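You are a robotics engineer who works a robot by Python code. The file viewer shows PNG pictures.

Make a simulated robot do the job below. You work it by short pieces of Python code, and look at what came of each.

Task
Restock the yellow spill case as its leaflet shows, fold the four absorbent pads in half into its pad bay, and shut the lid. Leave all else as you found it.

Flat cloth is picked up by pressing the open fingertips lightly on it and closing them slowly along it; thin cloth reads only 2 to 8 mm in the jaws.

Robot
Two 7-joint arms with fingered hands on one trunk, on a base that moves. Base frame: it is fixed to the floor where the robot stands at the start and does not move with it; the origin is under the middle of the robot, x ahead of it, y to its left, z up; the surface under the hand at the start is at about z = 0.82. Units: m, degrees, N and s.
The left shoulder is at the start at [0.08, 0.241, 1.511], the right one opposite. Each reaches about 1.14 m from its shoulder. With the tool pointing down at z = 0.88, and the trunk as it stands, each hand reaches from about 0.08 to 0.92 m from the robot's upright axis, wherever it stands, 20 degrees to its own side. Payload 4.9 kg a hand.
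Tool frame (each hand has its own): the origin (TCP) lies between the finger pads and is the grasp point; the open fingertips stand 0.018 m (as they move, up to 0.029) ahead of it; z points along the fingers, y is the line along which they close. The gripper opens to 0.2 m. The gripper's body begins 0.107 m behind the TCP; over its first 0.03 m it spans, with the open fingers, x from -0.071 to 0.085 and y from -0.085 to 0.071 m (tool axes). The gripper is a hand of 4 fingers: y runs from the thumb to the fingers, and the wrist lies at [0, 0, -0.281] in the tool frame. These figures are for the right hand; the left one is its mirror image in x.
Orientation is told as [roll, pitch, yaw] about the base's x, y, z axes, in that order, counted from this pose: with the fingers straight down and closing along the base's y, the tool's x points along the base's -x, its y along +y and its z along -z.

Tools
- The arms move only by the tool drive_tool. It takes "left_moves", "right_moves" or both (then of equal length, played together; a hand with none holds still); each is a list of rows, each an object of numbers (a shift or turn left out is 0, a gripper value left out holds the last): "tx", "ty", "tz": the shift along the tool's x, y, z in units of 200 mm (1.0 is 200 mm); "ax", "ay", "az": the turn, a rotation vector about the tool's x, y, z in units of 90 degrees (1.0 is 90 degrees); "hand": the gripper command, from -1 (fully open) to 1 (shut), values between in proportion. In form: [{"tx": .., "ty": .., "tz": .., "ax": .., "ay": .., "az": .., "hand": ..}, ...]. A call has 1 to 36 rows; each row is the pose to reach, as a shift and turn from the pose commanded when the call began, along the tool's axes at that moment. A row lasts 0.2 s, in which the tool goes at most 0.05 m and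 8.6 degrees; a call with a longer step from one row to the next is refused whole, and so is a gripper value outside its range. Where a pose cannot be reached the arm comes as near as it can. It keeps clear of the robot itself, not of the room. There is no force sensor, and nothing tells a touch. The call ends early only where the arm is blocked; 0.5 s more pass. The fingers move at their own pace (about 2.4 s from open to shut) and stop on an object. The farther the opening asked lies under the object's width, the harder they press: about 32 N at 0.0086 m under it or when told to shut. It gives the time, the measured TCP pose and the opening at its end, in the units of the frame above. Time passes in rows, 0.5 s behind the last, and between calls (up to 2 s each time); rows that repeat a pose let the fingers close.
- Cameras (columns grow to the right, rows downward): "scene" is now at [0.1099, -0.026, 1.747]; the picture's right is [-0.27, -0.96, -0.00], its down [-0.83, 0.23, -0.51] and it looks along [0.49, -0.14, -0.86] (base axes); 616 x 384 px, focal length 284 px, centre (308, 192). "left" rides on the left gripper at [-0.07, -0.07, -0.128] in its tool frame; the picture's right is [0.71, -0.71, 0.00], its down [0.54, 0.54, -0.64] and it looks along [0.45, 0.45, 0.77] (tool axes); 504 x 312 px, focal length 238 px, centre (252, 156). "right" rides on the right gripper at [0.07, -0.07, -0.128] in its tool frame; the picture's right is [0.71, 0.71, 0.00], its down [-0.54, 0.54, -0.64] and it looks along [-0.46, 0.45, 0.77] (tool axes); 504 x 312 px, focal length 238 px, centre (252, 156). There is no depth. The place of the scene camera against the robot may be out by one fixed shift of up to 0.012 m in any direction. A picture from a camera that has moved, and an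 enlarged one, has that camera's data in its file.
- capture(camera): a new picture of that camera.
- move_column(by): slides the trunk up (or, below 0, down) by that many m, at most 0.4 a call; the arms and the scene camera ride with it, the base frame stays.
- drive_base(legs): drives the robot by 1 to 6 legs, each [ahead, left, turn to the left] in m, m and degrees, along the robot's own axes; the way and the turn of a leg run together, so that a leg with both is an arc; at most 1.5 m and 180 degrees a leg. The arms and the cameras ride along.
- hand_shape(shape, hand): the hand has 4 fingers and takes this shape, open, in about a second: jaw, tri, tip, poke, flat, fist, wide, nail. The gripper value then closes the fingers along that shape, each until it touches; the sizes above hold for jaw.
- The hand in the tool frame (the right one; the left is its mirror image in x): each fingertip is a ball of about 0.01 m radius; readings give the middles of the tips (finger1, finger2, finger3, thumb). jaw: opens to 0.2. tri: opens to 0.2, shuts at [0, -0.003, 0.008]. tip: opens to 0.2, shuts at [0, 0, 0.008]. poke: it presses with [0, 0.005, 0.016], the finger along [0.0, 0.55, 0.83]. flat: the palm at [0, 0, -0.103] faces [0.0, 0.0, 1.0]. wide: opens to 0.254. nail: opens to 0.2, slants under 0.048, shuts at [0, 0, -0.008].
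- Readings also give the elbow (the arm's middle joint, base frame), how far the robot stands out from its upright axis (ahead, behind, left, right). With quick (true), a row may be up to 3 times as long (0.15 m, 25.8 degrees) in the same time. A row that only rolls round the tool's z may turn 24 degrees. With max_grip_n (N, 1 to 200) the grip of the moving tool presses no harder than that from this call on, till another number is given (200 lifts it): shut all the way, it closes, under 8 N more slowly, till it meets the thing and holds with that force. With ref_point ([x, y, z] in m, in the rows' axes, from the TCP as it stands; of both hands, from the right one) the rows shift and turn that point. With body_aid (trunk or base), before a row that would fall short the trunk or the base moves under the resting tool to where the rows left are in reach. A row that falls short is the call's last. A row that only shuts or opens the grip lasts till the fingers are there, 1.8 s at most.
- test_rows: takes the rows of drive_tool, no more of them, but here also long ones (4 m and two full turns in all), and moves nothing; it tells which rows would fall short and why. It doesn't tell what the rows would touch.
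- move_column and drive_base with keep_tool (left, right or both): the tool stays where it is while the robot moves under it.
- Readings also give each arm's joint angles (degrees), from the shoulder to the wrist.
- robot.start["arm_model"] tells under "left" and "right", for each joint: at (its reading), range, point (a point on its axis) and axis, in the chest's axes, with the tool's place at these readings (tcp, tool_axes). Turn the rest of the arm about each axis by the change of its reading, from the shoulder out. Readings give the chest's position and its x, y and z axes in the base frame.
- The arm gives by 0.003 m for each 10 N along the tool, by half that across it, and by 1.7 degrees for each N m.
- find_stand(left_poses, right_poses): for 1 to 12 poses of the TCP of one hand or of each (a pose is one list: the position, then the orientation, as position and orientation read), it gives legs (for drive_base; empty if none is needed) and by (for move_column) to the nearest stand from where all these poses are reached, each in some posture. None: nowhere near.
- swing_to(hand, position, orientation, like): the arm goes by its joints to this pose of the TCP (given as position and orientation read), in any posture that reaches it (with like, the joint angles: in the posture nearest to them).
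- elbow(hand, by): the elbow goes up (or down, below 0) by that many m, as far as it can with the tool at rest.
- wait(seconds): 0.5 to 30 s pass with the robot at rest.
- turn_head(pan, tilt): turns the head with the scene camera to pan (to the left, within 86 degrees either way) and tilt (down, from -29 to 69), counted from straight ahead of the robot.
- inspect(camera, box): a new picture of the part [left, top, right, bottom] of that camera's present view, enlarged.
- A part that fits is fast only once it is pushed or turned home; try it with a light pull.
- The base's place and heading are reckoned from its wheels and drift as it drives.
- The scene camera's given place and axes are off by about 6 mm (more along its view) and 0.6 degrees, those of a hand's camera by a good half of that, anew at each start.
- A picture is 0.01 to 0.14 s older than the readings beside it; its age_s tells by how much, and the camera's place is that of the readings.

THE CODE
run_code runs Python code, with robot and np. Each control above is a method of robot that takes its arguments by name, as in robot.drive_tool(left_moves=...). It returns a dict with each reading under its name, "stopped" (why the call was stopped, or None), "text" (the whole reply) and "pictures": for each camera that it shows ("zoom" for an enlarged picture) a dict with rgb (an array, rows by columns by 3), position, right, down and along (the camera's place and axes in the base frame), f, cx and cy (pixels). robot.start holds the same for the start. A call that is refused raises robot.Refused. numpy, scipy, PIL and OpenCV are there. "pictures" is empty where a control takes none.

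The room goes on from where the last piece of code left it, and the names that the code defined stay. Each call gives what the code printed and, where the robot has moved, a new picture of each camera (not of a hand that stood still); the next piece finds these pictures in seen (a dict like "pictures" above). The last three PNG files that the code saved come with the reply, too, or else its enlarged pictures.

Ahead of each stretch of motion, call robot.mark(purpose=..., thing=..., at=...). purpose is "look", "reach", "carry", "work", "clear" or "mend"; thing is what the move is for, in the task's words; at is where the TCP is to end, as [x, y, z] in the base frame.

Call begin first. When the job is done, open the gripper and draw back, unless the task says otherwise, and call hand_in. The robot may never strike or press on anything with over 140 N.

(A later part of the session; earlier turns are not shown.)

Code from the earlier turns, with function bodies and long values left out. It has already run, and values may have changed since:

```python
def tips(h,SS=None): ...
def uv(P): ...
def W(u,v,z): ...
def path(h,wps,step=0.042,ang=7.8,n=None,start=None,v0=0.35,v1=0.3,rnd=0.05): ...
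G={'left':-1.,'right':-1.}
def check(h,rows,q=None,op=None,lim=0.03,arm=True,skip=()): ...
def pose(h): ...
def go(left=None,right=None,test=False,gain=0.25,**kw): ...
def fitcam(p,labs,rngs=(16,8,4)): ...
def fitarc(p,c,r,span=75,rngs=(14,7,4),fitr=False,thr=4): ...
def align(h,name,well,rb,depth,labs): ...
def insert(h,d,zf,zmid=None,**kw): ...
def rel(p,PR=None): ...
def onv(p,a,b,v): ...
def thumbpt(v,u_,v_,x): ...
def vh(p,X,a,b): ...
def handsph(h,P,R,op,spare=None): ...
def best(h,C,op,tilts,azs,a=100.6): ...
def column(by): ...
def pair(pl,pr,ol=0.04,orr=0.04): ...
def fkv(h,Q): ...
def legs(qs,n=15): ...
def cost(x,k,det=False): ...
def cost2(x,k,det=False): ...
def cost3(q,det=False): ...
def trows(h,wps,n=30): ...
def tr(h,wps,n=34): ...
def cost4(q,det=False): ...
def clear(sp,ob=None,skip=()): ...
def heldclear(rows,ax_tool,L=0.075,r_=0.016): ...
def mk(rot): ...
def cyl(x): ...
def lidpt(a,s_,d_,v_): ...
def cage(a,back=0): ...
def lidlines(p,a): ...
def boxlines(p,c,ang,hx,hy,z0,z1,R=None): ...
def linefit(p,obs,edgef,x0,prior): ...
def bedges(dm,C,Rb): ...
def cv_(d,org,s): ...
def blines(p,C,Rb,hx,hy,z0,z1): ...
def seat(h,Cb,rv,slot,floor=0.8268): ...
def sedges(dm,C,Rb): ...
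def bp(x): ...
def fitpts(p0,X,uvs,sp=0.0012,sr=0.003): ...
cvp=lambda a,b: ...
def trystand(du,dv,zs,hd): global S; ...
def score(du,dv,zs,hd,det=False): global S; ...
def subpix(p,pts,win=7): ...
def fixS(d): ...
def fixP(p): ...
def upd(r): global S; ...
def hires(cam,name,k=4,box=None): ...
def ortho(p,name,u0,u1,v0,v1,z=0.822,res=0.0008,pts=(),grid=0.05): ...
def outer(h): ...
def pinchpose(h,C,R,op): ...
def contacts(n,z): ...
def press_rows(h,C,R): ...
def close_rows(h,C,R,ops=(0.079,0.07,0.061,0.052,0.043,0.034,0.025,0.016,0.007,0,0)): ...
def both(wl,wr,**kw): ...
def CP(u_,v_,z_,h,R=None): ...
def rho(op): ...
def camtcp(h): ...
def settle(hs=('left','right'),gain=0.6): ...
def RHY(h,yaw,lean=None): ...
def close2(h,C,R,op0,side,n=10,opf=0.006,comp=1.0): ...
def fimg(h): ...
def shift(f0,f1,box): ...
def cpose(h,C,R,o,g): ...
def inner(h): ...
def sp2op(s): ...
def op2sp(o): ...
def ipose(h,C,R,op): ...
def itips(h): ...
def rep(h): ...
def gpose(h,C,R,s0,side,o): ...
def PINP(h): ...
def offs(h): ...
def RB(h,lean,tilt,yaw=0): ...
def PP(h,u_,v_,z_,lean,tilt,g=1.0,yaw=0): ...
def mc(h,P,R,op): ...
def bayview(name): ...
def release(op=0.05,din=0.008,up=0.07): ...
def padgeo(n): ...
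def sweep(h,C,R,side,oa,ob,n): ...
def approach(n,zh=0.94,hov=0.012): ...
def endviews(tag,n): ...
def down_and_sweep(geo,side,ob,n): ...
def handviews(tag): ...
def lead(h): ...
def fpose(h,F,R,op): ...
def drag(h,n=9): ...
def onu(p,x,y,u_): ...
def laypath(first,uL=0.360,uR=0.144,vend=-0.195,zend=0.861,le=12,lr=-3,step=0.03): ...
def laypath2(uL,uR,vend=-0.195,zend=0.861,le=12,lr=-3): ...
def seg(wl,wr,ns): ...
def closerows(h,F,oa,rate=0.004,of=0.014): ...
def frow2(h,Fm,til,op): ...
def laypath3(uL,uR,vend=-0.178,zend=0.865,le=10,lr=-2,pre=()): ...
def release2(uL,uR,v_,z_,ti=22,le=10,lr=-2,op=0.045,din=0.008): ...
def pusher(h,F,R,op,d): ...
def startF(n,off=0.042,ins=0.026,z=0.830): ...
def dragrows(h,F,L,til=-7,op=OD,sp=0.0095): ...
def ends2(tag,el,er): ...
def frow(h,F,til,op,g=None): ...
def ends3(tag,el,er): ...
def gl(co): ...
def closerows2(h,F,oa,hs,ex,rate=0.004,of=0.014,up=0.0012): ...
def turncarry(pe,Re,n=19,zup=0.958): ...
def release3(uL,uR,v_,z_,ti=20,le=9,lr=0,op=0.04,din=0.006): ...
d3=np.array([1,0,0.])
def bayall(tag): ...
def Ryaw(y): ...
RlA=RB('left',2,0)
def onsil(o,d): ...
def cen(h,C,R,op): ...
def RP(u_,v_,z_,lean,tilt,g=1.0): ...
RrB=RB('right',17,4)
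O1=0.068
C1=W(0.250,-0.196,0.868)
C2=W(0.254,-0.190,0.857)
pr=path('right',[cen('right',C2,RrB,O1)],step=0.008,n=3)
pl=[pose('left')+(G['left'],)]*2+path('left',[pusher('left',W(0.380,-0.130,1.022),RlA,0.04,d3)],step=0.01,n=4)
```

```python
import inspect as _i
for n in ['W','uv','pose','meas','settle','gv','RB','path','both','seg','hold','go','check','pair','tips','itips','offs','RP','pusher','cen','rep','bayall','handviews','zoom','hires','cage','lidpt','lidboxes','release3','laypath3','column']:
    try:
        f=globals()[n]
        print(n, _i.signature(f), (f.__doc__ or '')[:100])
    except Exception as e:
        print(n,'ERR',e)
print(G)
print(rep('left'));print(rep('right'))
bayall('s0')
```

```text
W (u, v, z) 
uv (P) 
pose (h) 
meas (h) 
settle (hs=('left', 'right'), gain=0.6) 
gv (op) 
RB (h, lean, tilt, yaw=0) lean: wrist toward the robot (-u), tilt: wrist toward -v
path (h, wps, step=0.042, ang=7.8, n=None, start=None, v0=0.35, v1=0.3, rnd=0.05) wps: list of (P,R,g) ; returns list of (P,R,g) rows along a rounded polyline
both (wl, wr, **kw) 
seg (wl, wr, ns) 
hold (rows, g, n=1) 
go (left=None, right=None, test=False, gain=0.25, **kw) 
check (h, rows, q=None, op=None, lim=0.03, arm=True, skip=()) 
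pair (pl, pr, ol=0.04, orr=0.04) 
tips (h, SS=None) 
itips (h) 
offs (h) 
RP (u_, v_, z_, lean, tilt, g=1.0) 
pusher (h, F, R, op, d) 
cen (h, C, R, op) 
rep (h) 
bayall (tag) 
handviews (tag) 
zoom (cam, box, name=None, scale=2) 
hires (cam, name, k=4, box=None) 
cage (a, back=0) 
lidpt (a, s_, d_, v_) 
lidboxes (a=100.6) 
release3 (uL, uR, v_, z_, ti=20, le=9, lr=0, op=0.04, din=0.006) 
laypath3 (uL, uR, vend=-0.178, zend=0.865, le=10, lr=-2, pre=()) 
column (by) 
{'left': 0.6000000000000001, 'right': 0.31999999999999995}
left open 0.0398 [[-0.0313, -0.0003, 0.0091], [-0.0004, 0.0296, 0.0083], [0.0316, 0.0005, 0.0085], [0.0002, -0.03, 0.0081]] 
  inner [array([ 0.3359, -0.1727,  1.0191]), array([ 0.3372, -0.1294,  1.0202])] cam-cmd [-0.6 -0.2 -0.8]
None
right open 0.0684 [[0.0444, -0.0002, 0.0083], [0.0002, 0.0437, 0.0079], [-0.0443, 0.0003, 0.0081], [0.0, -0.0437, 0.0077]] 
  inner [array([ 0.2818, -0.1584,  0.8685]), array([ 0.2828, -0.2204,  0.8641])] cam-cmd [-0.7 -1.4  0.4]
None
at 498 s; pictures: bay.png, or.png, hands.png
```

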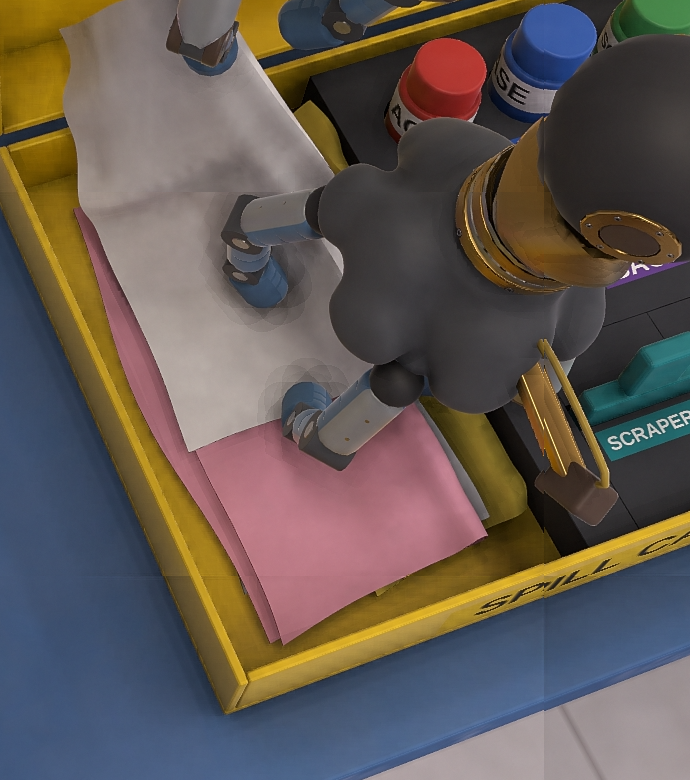

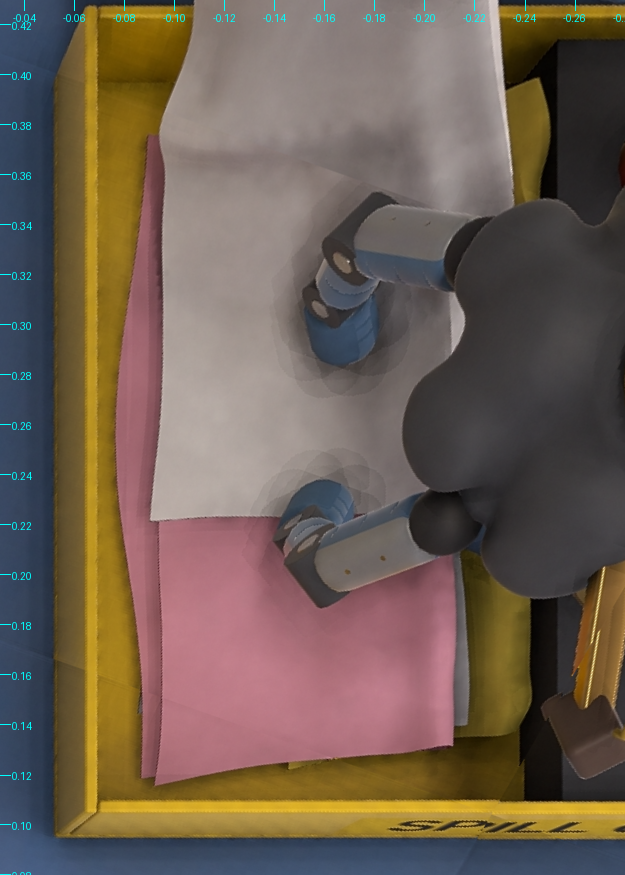

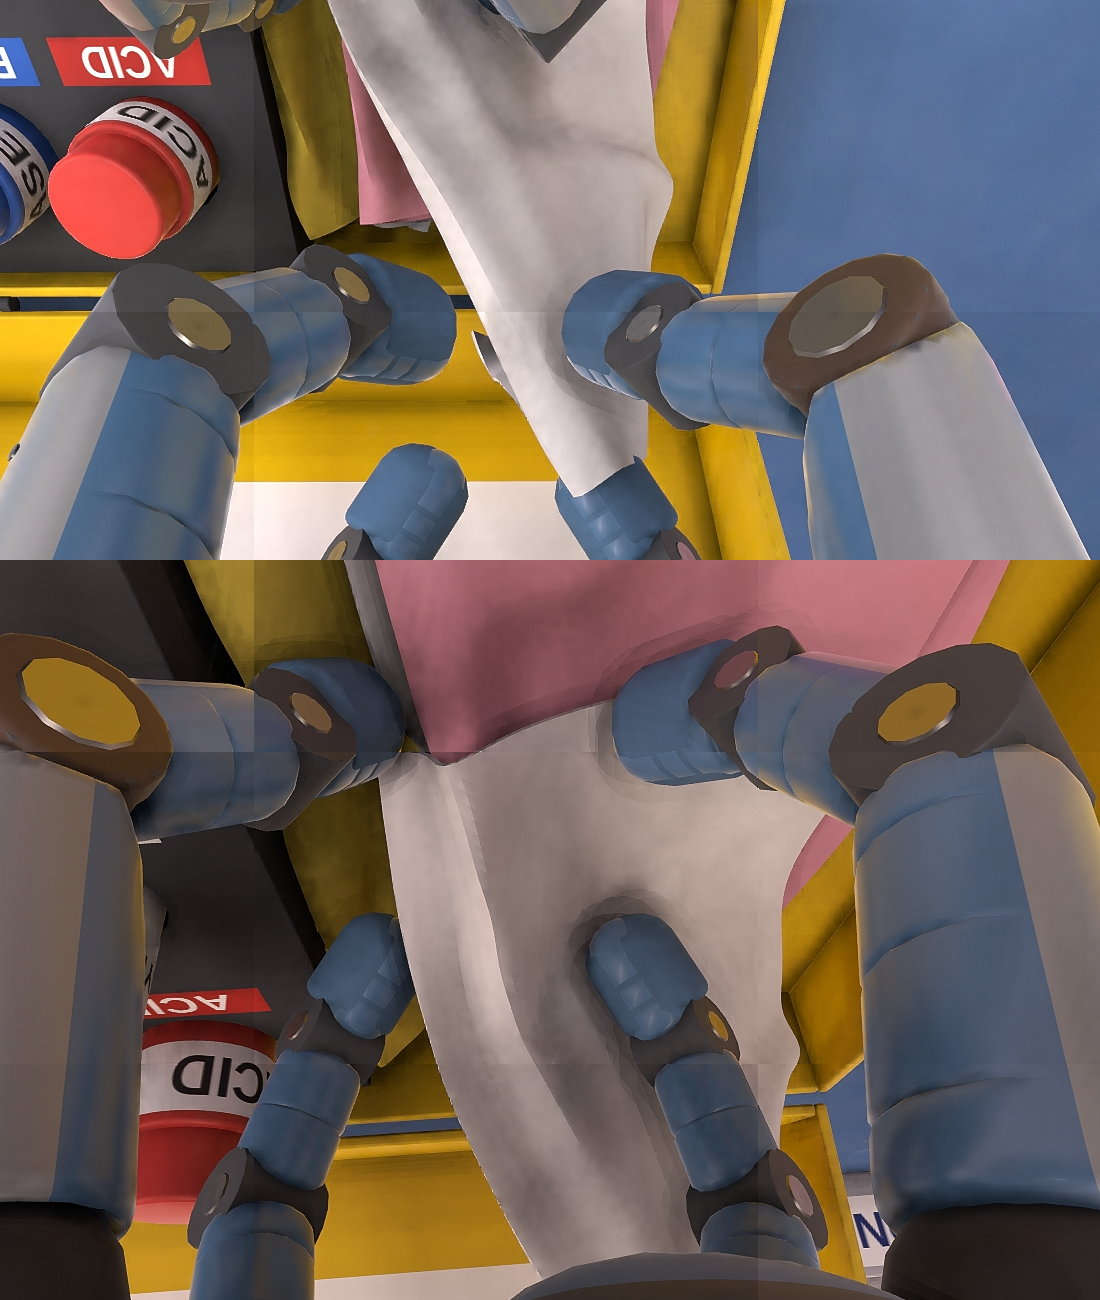

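```python
from PIL import Image
r=robot.inspect(camera='left',box=[200,140,340,260]); a=r['pictures']['zoom']['rgb']; print(a.shape)
Image.fromarray(a).resize((a.shape[1]*2,a.shape[0]*2),Image.LANCZOS).save('snag.png')
r=robot.capture(camera='scene'); a=r['pictures']['scene']['rgb']; Image.fromarray(a).resize((1232,768),Image.LANCZOS).save('sc.png')
import dis
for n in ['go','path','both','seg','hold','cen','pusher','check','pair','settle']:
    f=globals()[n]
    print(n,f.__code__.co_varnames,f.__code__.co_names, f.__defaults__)
print(uv(pose('left')[0]),uv(pose('right')[0]))
print([np.round(uv(t),3) for t in tips('left')] if not isinstance(tips('left'),dict) else {k:np.round(uv(t),3) for k,t in tips('left').items()})
print([np.round(uv(t),3) for t in tips('right')] if not isinstance(tips('right'),dict) else {k:np.round(uv(t),3) for k,t in tips('right').items()})
```

```text
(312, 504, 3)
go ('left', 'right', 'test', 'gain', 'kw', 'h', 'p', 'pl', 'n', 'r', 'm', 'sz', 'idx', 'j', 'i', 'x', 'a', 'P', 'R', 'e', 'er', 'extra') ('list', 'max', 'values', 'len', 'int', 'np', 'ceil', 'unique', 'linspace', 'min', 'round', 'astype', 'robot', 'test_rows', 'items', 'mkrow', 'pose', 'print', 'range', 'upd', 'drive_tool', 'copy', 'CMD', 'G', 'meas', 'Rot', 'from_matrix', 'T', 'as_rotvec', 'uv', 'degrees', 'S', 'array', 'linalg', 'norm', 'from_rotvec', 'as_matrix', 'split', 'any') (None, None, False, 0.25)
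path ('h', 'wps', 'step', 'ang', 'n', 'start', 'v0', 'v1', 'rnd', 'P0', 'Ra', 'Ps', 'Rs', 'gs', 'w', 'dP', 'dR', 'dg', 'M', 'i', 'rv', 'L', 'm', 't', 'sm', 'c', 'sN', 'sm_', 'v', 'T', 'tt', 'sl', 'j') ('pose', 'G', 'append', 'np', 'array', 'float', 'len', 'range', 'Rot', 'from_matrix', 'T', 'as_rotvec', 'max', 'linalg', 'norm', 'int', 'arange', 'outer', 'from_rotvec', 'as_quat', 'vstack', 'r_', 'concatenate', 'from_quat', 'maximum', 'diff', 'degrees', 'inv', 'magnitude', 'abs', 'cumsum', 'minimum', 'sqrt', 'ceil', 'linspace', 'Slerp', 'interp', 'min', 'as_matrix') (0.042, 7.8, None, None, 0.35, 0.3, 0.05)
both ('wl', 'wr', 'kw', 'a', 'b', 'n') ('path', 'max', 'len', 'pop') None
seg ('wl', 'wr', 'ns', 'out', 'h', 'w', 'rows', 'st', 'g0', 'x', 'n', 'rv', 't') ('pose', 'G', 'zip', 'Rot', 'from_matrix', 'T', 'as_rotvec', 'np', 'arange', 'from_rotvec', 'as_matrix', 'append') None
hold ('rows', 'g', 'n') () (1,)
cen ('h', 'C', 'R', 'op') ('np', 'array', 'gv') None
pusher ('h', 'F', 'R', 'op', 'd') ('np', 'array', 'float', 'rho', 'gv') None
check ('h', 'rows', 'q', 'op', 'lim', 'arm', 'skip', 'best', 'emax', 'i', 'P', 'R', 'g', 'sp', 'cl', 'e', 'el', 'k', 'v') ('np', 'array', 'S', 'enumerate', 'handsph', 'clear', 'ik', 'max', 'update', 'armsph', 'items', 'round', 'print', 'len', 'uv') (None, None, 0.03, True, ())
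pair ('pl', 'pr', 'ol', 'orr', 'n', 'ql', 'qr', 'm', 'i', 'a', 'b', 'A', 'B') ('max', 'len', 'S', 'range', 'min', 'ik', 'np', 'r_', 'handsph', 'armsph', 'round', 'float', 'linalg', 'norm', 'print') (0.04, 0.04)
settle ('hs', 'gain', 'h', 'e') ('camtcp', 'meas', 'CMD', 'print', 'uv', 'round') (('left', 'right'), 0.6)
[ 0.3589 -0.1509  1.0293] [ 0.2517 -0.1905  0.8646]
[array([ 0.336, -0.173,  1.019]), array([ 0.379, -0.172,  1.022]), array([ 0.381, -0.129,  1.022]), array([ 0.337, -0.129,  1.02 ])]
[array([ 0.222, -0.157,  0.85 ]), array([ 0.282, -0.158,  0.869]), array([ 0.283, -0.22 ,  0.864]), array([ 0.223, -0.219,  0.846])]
at 498 s; pictures: snag.png, sc.png
```

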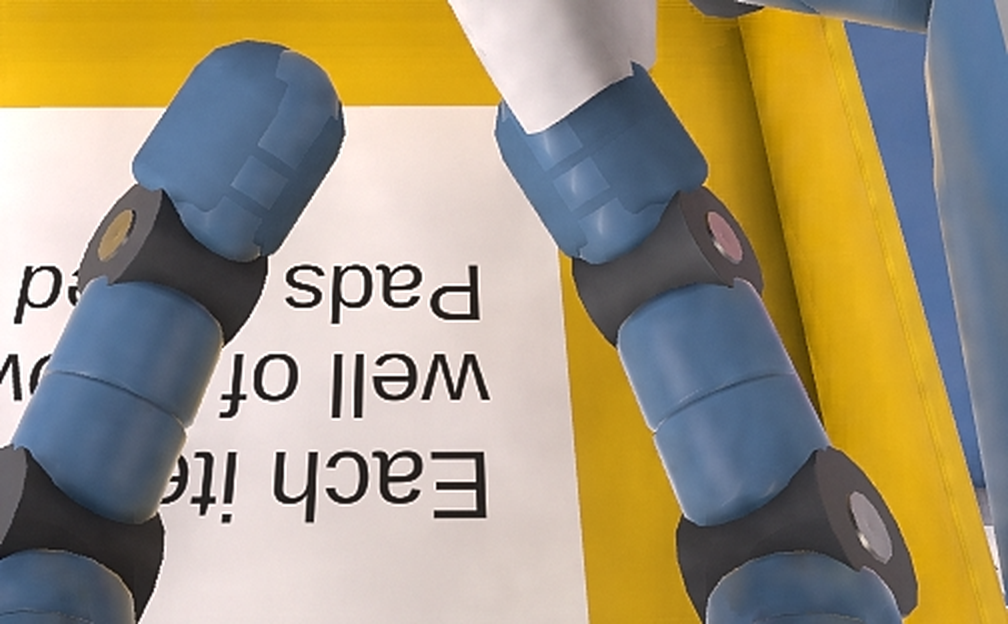

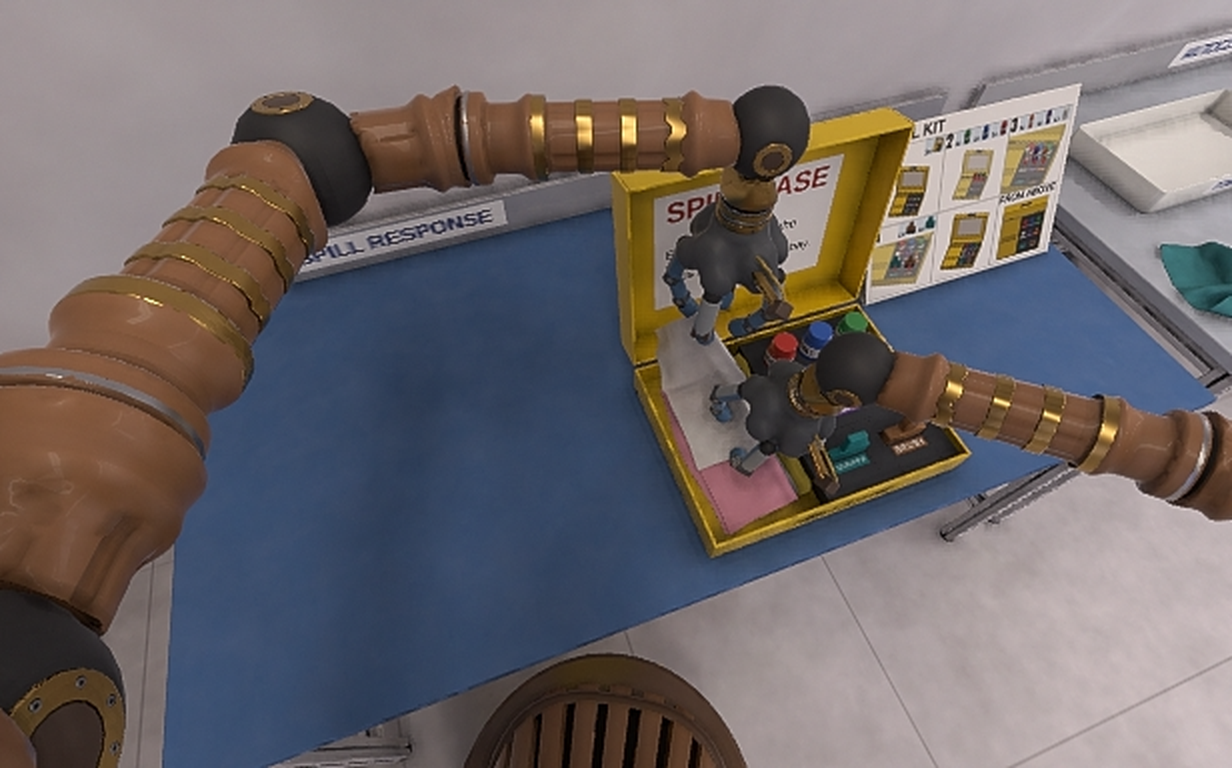

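```python
print(cen('right',C2,RrB,0.068)[0]-pose('right')[0])
wp=[(W(0.260,-0.188,0.863),0.060),(W(0.265,-0.184,0.865),0.048),(W(0.269,-0.180,0.866),0.036),(W(0.272,-0.177,0.866),0.024),(W(0.274,-0.175,0.866),0.012),(W(0.274,-0.175,0.866),0.0)]
rows=[cen('right',c,RrB,o) for c,o in wp]
rows=rows+[rows[-1]]*4
pair([pose('left')+(G['left'],)] if len(pose('left'))==2 else [pose('left')],rows,0.04,0.03)
check('right',rows,lim=0.02)
robot.mark(purpose='mend',thing='white absorbent pad',at=[float(x) for x in rows[-1][0]])
go(right=rows,max_grip_n=12)
rep('right')
bayall('s1')
```

```text
[0. 0. 0.]
arms apart (0.002, 4)
right 10 rows; close: {'foam': (0.012, 0)} ik err 0.0 q [  55.   69. -115.  118.   50.  -65.    2.] elbow [-0.13 -0.44  1.23]
right 10 rows; at uv [ 0.2702 -0.1742  0.8746] err mm [-1.5  1.4  1. ] deg [0.1 0.2 0.2] open 0.0299 q [55.0, 68.6, -114.7, 119.0, 49.1, -65.6, 2.1] elbow uv [-0.132 -0.447  1.233] t 500.5
["right joints allow a turn about the tool's z of: [220.0, -220.0]"]
right open 0.0299 [[0.0118, 0.0009, 0.0007], [0.0011, 0.0137, 0.0018], [-0.0134, -0.0004, 0.0014], [-0.0002, -0.0161, 0.003]] 
  inner [array([ 0.2792, -0.1638,  0.8762]), array([ 0.2794, -0.184 ,  0.8752])] cam-cmd [-0.9 -1.3  0.9]
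at 501 s; pictures: scene, right, bay.png, or.png, hands.png
```

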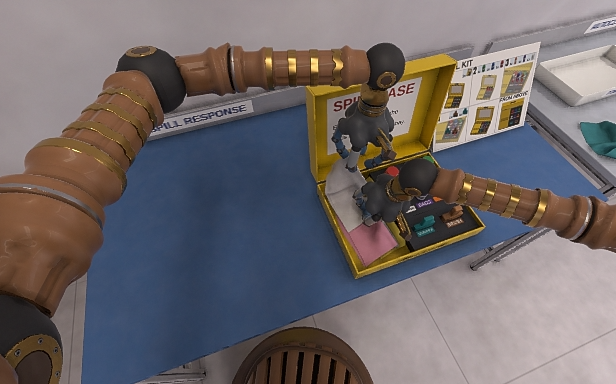

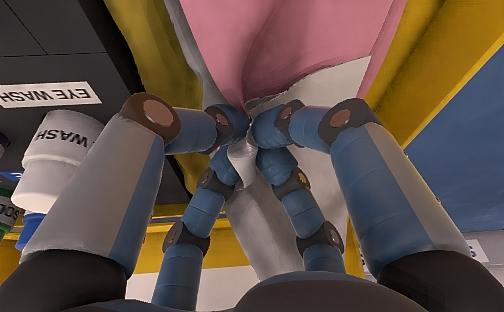

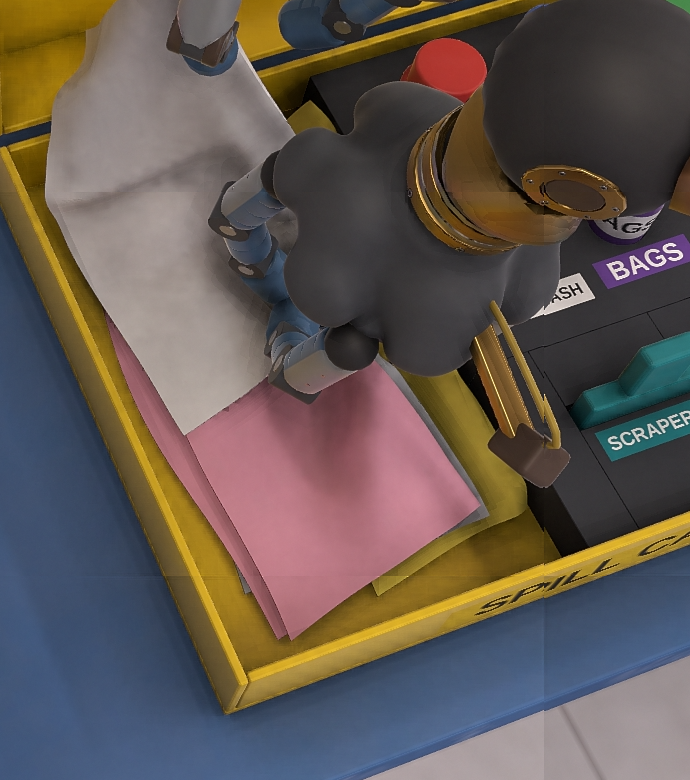

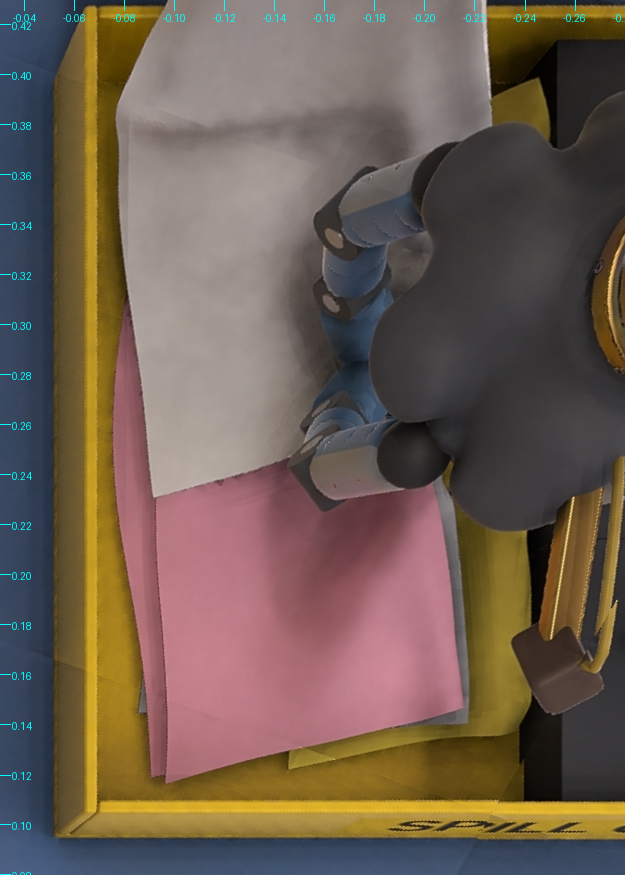

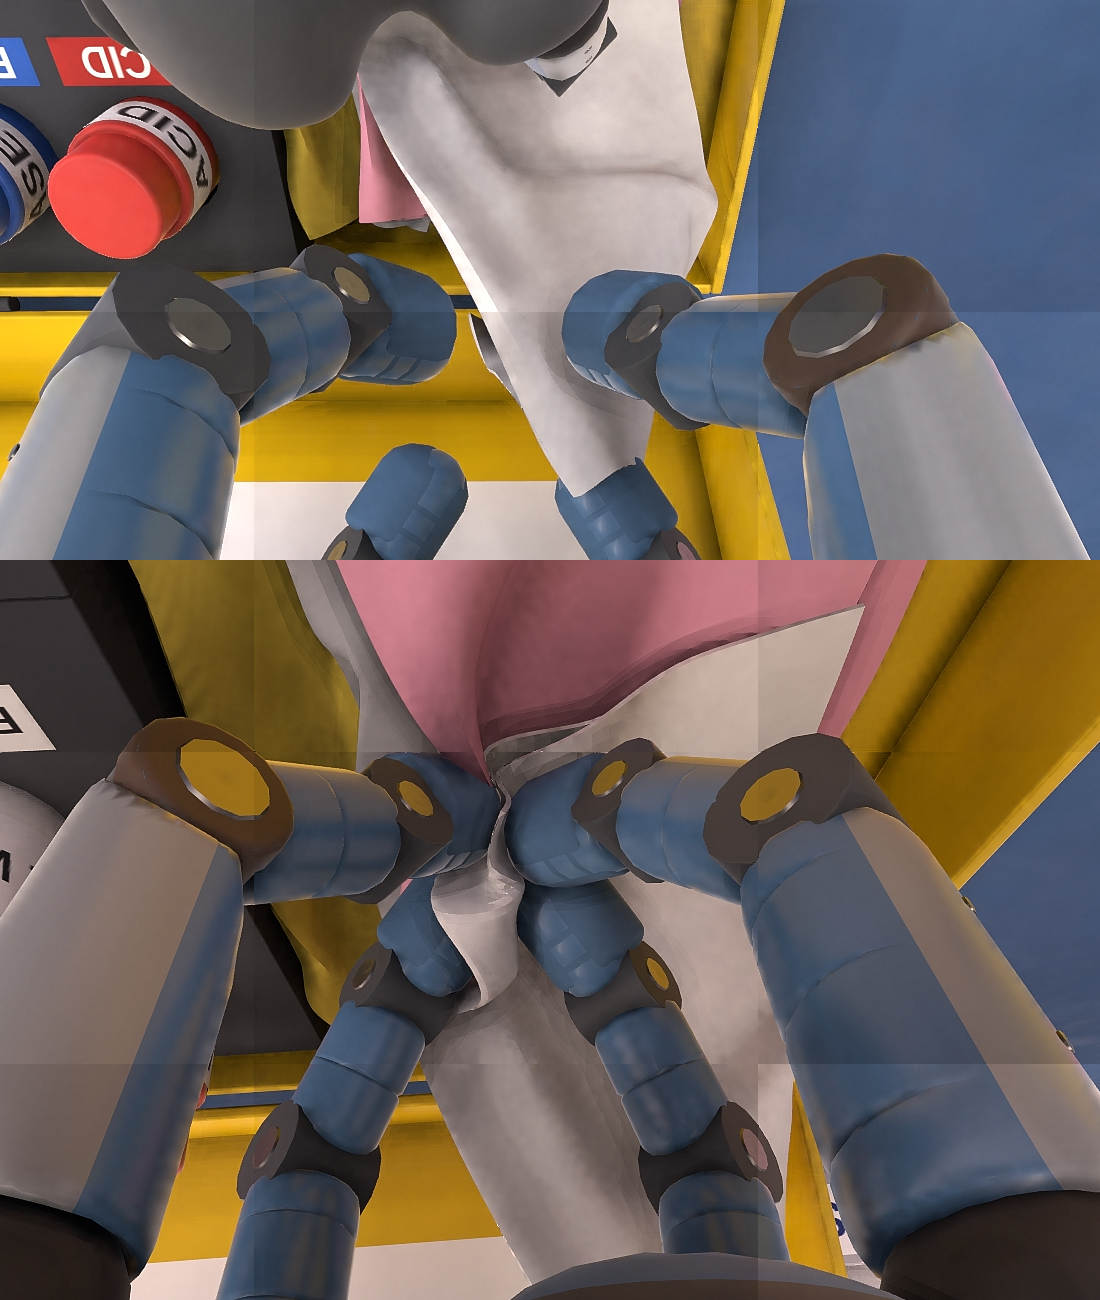

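```python
r=robot.inspect(camera='right',box=[200,70,300,170]); a=r['pictures']['zoom']['rgb']; print(a.shape)
Image.fromarray(a).resize((a.shape[1]*2,a.shape[0]*2),Image.LANCZOS).save('snag.png')
r=robot.inspect(camera='right',box=[215,90,275,130]); a=r['pictures']['zoom']['rgb']; print(a.shape)
Image.fromarray(a).resize((a.shape[1]*2,a.shape[0]*2),Image.LANCZOS).save('snag2.png')
print([np.round(uv(t),3) for t in tips('right')])
```

```text
(312, 504, 3)
(312, 504, 3)
[array([ 0.263, -0.165,  0.872]), array([ 0.279, -0.164,  0.876]), array([ 0.279, -0.184,  0.875]), array([ 0.26 , -0.185,  0.868])]
at 501 s; pictures: snag.png, snag2.png
```

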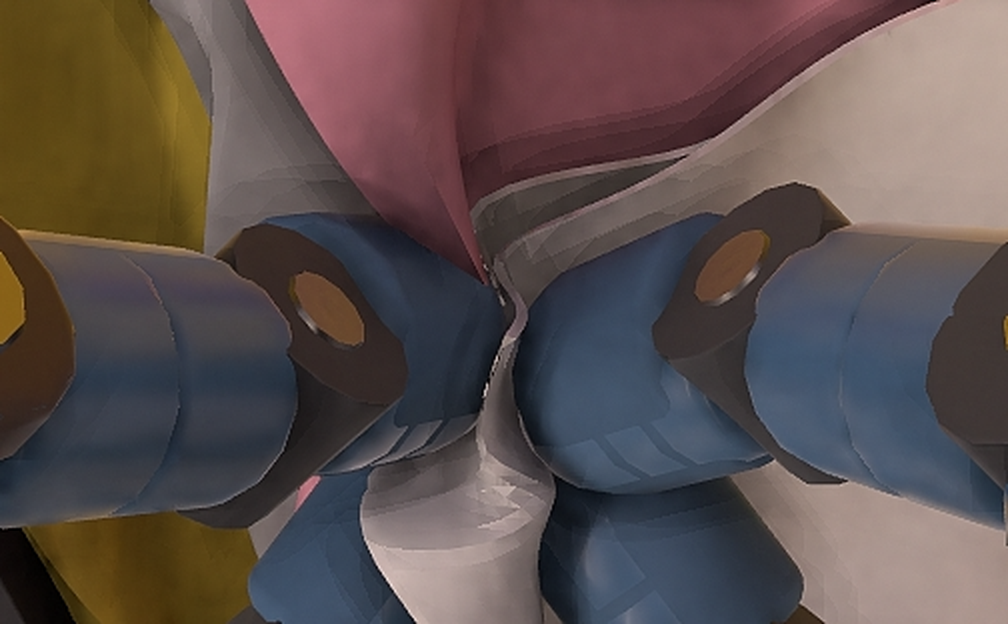

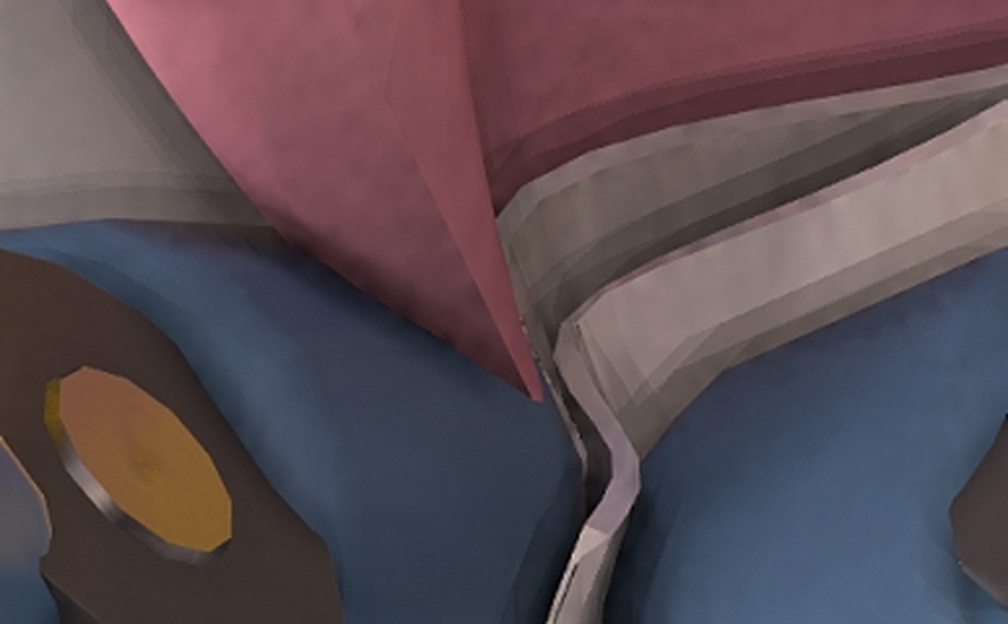

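```python
P,R=pose('right')[:2]
c=uv(P)
rows=[(W(c[0]-0.003,c[1]-0.002,c[2]+0.008),R,1.0),(W(c[0]-0.007,c[1]-0.004,c[2]+0.016),R,1.0),(W(c[0]-0.010,c[1]-0.005,c[2]+0.022),R,1.0)]
robot.mark(purpose='mend',thing='white absorbent pad',at=[float(x) for x in rows[-1][0]])
go(right=rows)
rep('right')
bayall('s2')
```

```text
right 3 rows; at uv [ 0.2614 -0.1803  0.8949] err mm [ 0.1 -0.1 -1. ] deg [0.  0.1 0.1] open 0.0253 q [56.5, 70.2, -113.7, 121.8, 50.5, -66.9, 2.2] elbow uv [-0.143 -0.451  1.245] t 501.7
["right joints allow a turn about the tool's z of: [220.0, -220.0]"]
right open 0.0253 [[0.0119, 0.0009, 0.0019], [0.0023, 0.0132, 0.0034], [-0.0133, 0.0004, 0.003], [-0.0006, -0.0158, 0.0046]] 
  inner [array([ 0.2698, -0.1693,  0.8947]), array([ 0.2716, -0.1893,  0.8942])] cam-cmd [ 0.  -0.9  0.3]
at 503 s; pictures: scene, right, bay.png, or.png, hands.png
```

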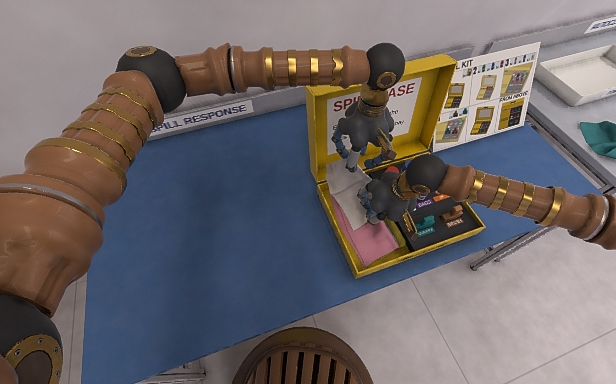

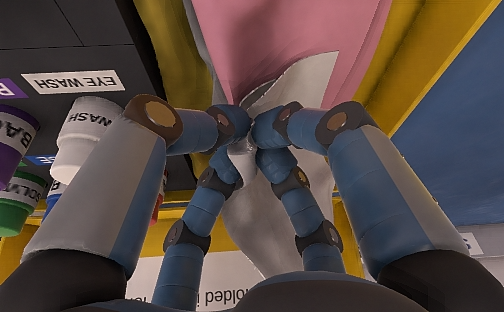

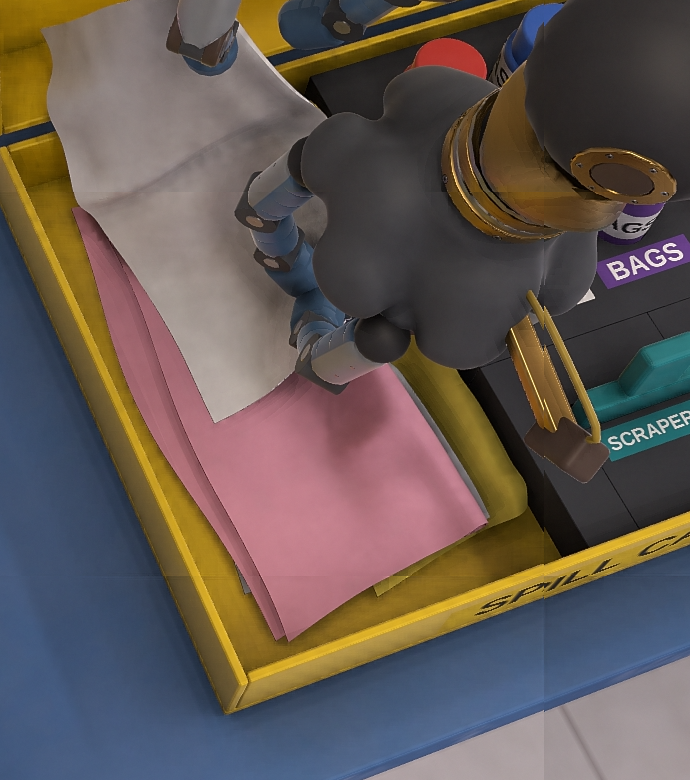

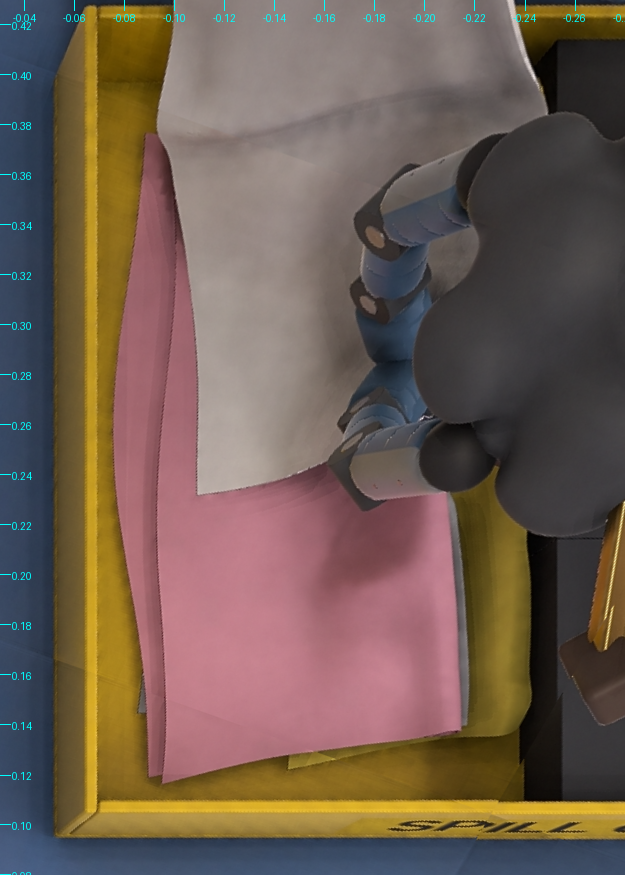

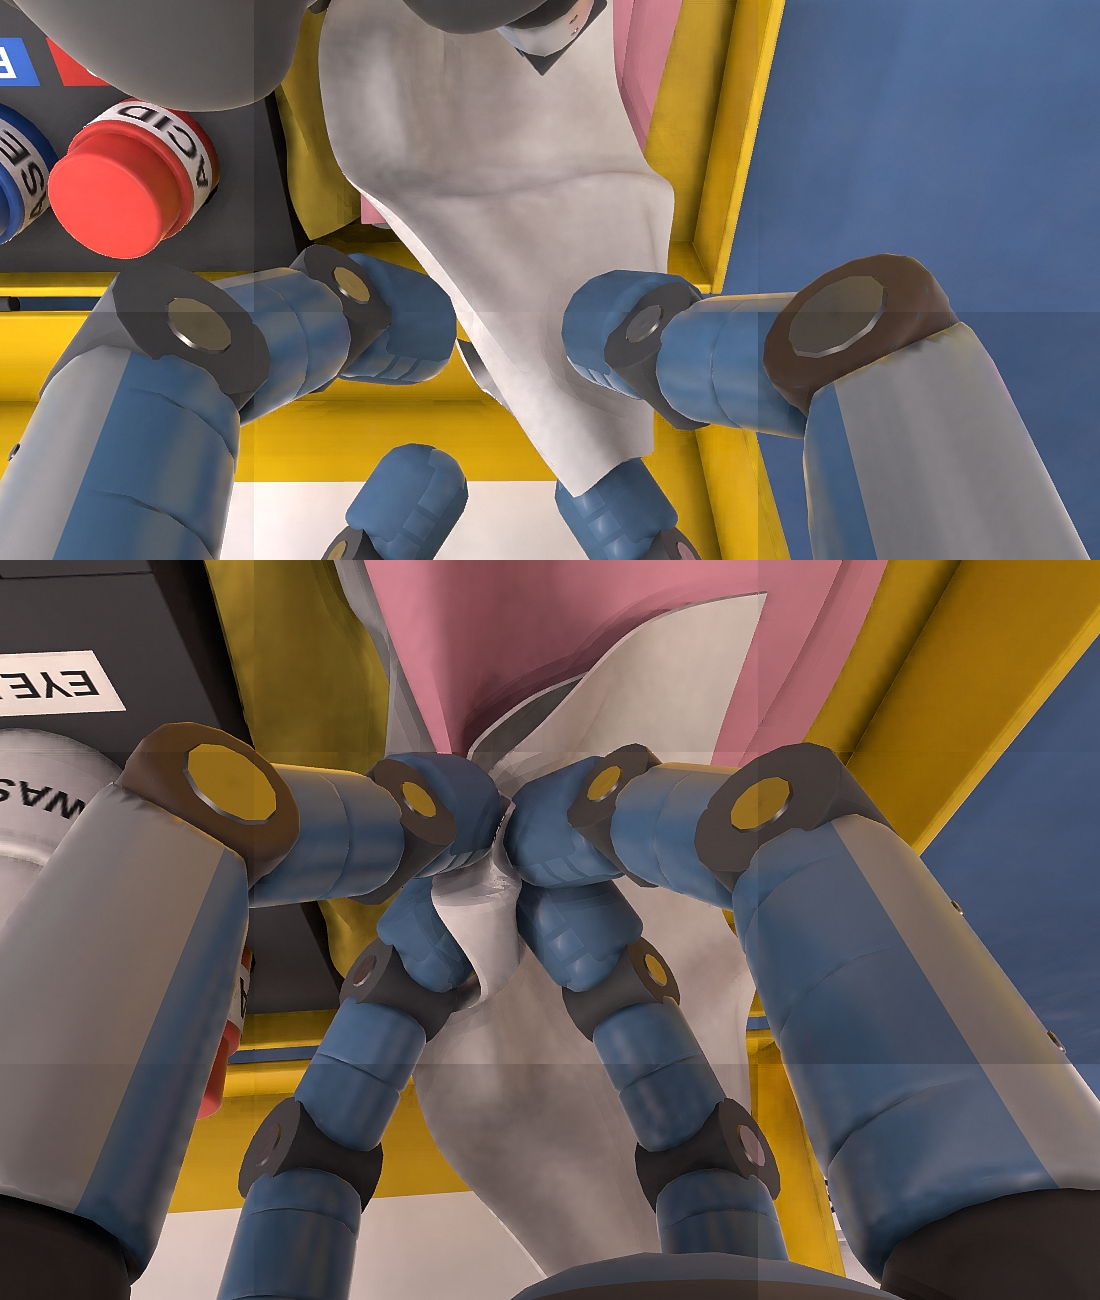

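```python
def HL(u,v,z,op=0.04,R=None): return pusher('left',W(u,v,z),RlA if R is None else R,op,d3)
def CR(u,v,z,R=None): return cen('right',W(u,v,z),RrB if R is None else R,0.0)
print(uv(HL(0.381,-0.129,1.022)[0]),uv(pose('left')[0]),HL(0.381,-0.129,1.022)[2], uv(CR(0.264,-0.18,0.887)[0]),uv(pose('right')[0]))
wl=[HL(0.372,-0.122,1.015),HL(0.368,-0.116,0.985),HL(0.370,-0.118,0.955)]
wr=[CR(0.215,-0.168,0.903),CR(0.170,-0.155,0.912),CR(0.152,-0.150,0.912)]
pl,pr=seg(wl,wr,[4,3,3])
pair(pl,pr,0.04,0.0); check('left',pl,lim=0.03); check('right',pr,lim=0.03)
wl2=[HL(0.374,-0.150,0.935),HL(0.377,-0.180,0.912),HL(0.378,-0.200,0.890)]
wr2=[CR(0.150,-0.168,0.902),CR(0.148,-0.185,0.888),CR(0.147,-0.195,0.876)]
pair(wl2,wr2,0.04,0.0); check('left',wl2,lim=0.03); check('right',wr2,lim=0.03)
```

```text
[ 0.3599 -0.1499  1.0293] [ 0.3589 -0.1509  1.0293] 0.6000000000000001 [ 0.2617 -0.1805  0.8946] [ 0.2613 -0.1802  0.8956]
arms apart (0.019, 0)
left 10 rows; close: {} ik err 0.0 q [ 17.  74. -96.  94.  72. -86.  62.] elbow [0.42 0.27 1.29]
right 10 rows; close: {} ik err 0.0 q [  67.   72. -121.  138.   43.  -71.    8.] elbow [-0.22 -0.46  1.25]
arms apart (0.069, 0)
left 3 rows; close: {'lid_B': (0.024, 2), 'cB': (0.021, 2), 'foam': (0.023, 2), 'acidB': (0.02, 2), 'acidC': (0.018, 2)} ik err 0.0 q [  5.  71. -96.  74.  71. -80.  55.] elbow [0.38 0.18 1.26]
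right 3 rows; close: {'cF': (0.016, 2)} ik err 0.0 q [  71.   73. -125.  133.   43.  -63.    2.] elbow [-0.25 -0.46  1.26]
at 503 s; pictures: none, as the robot has not moved
```

```python
robot.mark(purpose='mend',thing='white absorbent pad',at=[float(x) for x in pr[-1][0]])
go(left=pl,right=pr)
rep('right');rep('left')
bayall('s3')
```

```text
left 10 rows; at uv [ 0.348  -0.1368  0.9636] err mm [-0.9  2.1  1.3] deg [ 0.1 -0.2 -0.1] open 0.0397 q [17.8, 74.4, -96.0, 96.0, 71.5, -86.5, 62.1] elbow uv [0.414 0.271 1.286] t 505.1
right 10 rows; at uv [ 0.1501 -0.1515  0.9203] err mm [ 0.4 -1.   0.7] deg [0.2 0.  0.2] open 0.0253 q [67.0, 71.6, -121.3, 138.7, 43.0, -71.2, 8.8] elbow uv [-0.218 -0.464  1.25 ] t 505.1
["left joints allow a turn about the tool's z of: [230.0, -130.0]", "right joints allow a turn about the tool's z of: [210.0, -230.0]"]
right open 0.0253 [[0.0126, 0.0011, 0.0018], [0.0023, 0.0132, 0.0034], [-0.0133, 0.0004, 0.003], [-0.0006, -0.0158, 0.0046]] 
  inner [array([ 0.1584, -0.1405,  0.9201]), array([ 0.1603, -0.1606,  0.9196])] cam-cmd [-1.3 -0.6 -0.6]
left open 0.0397 [[-0.0313, -0.0003, 0.0091], [-0.0004, 0.0296, 0.0083], [0.0297, -0.0002, 0.0088], [0.0002, -0.03, 0.0081]] 
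  inner [array([ 0.3259, -0.1587,  0.9536]), array([ 0.3273, -0.1154,  0.9547])] cam-cmd [-0.1  1.6 -1. ]
at 505 s; pictures: scene, right, left, bay.png, or.png, hands.png
```

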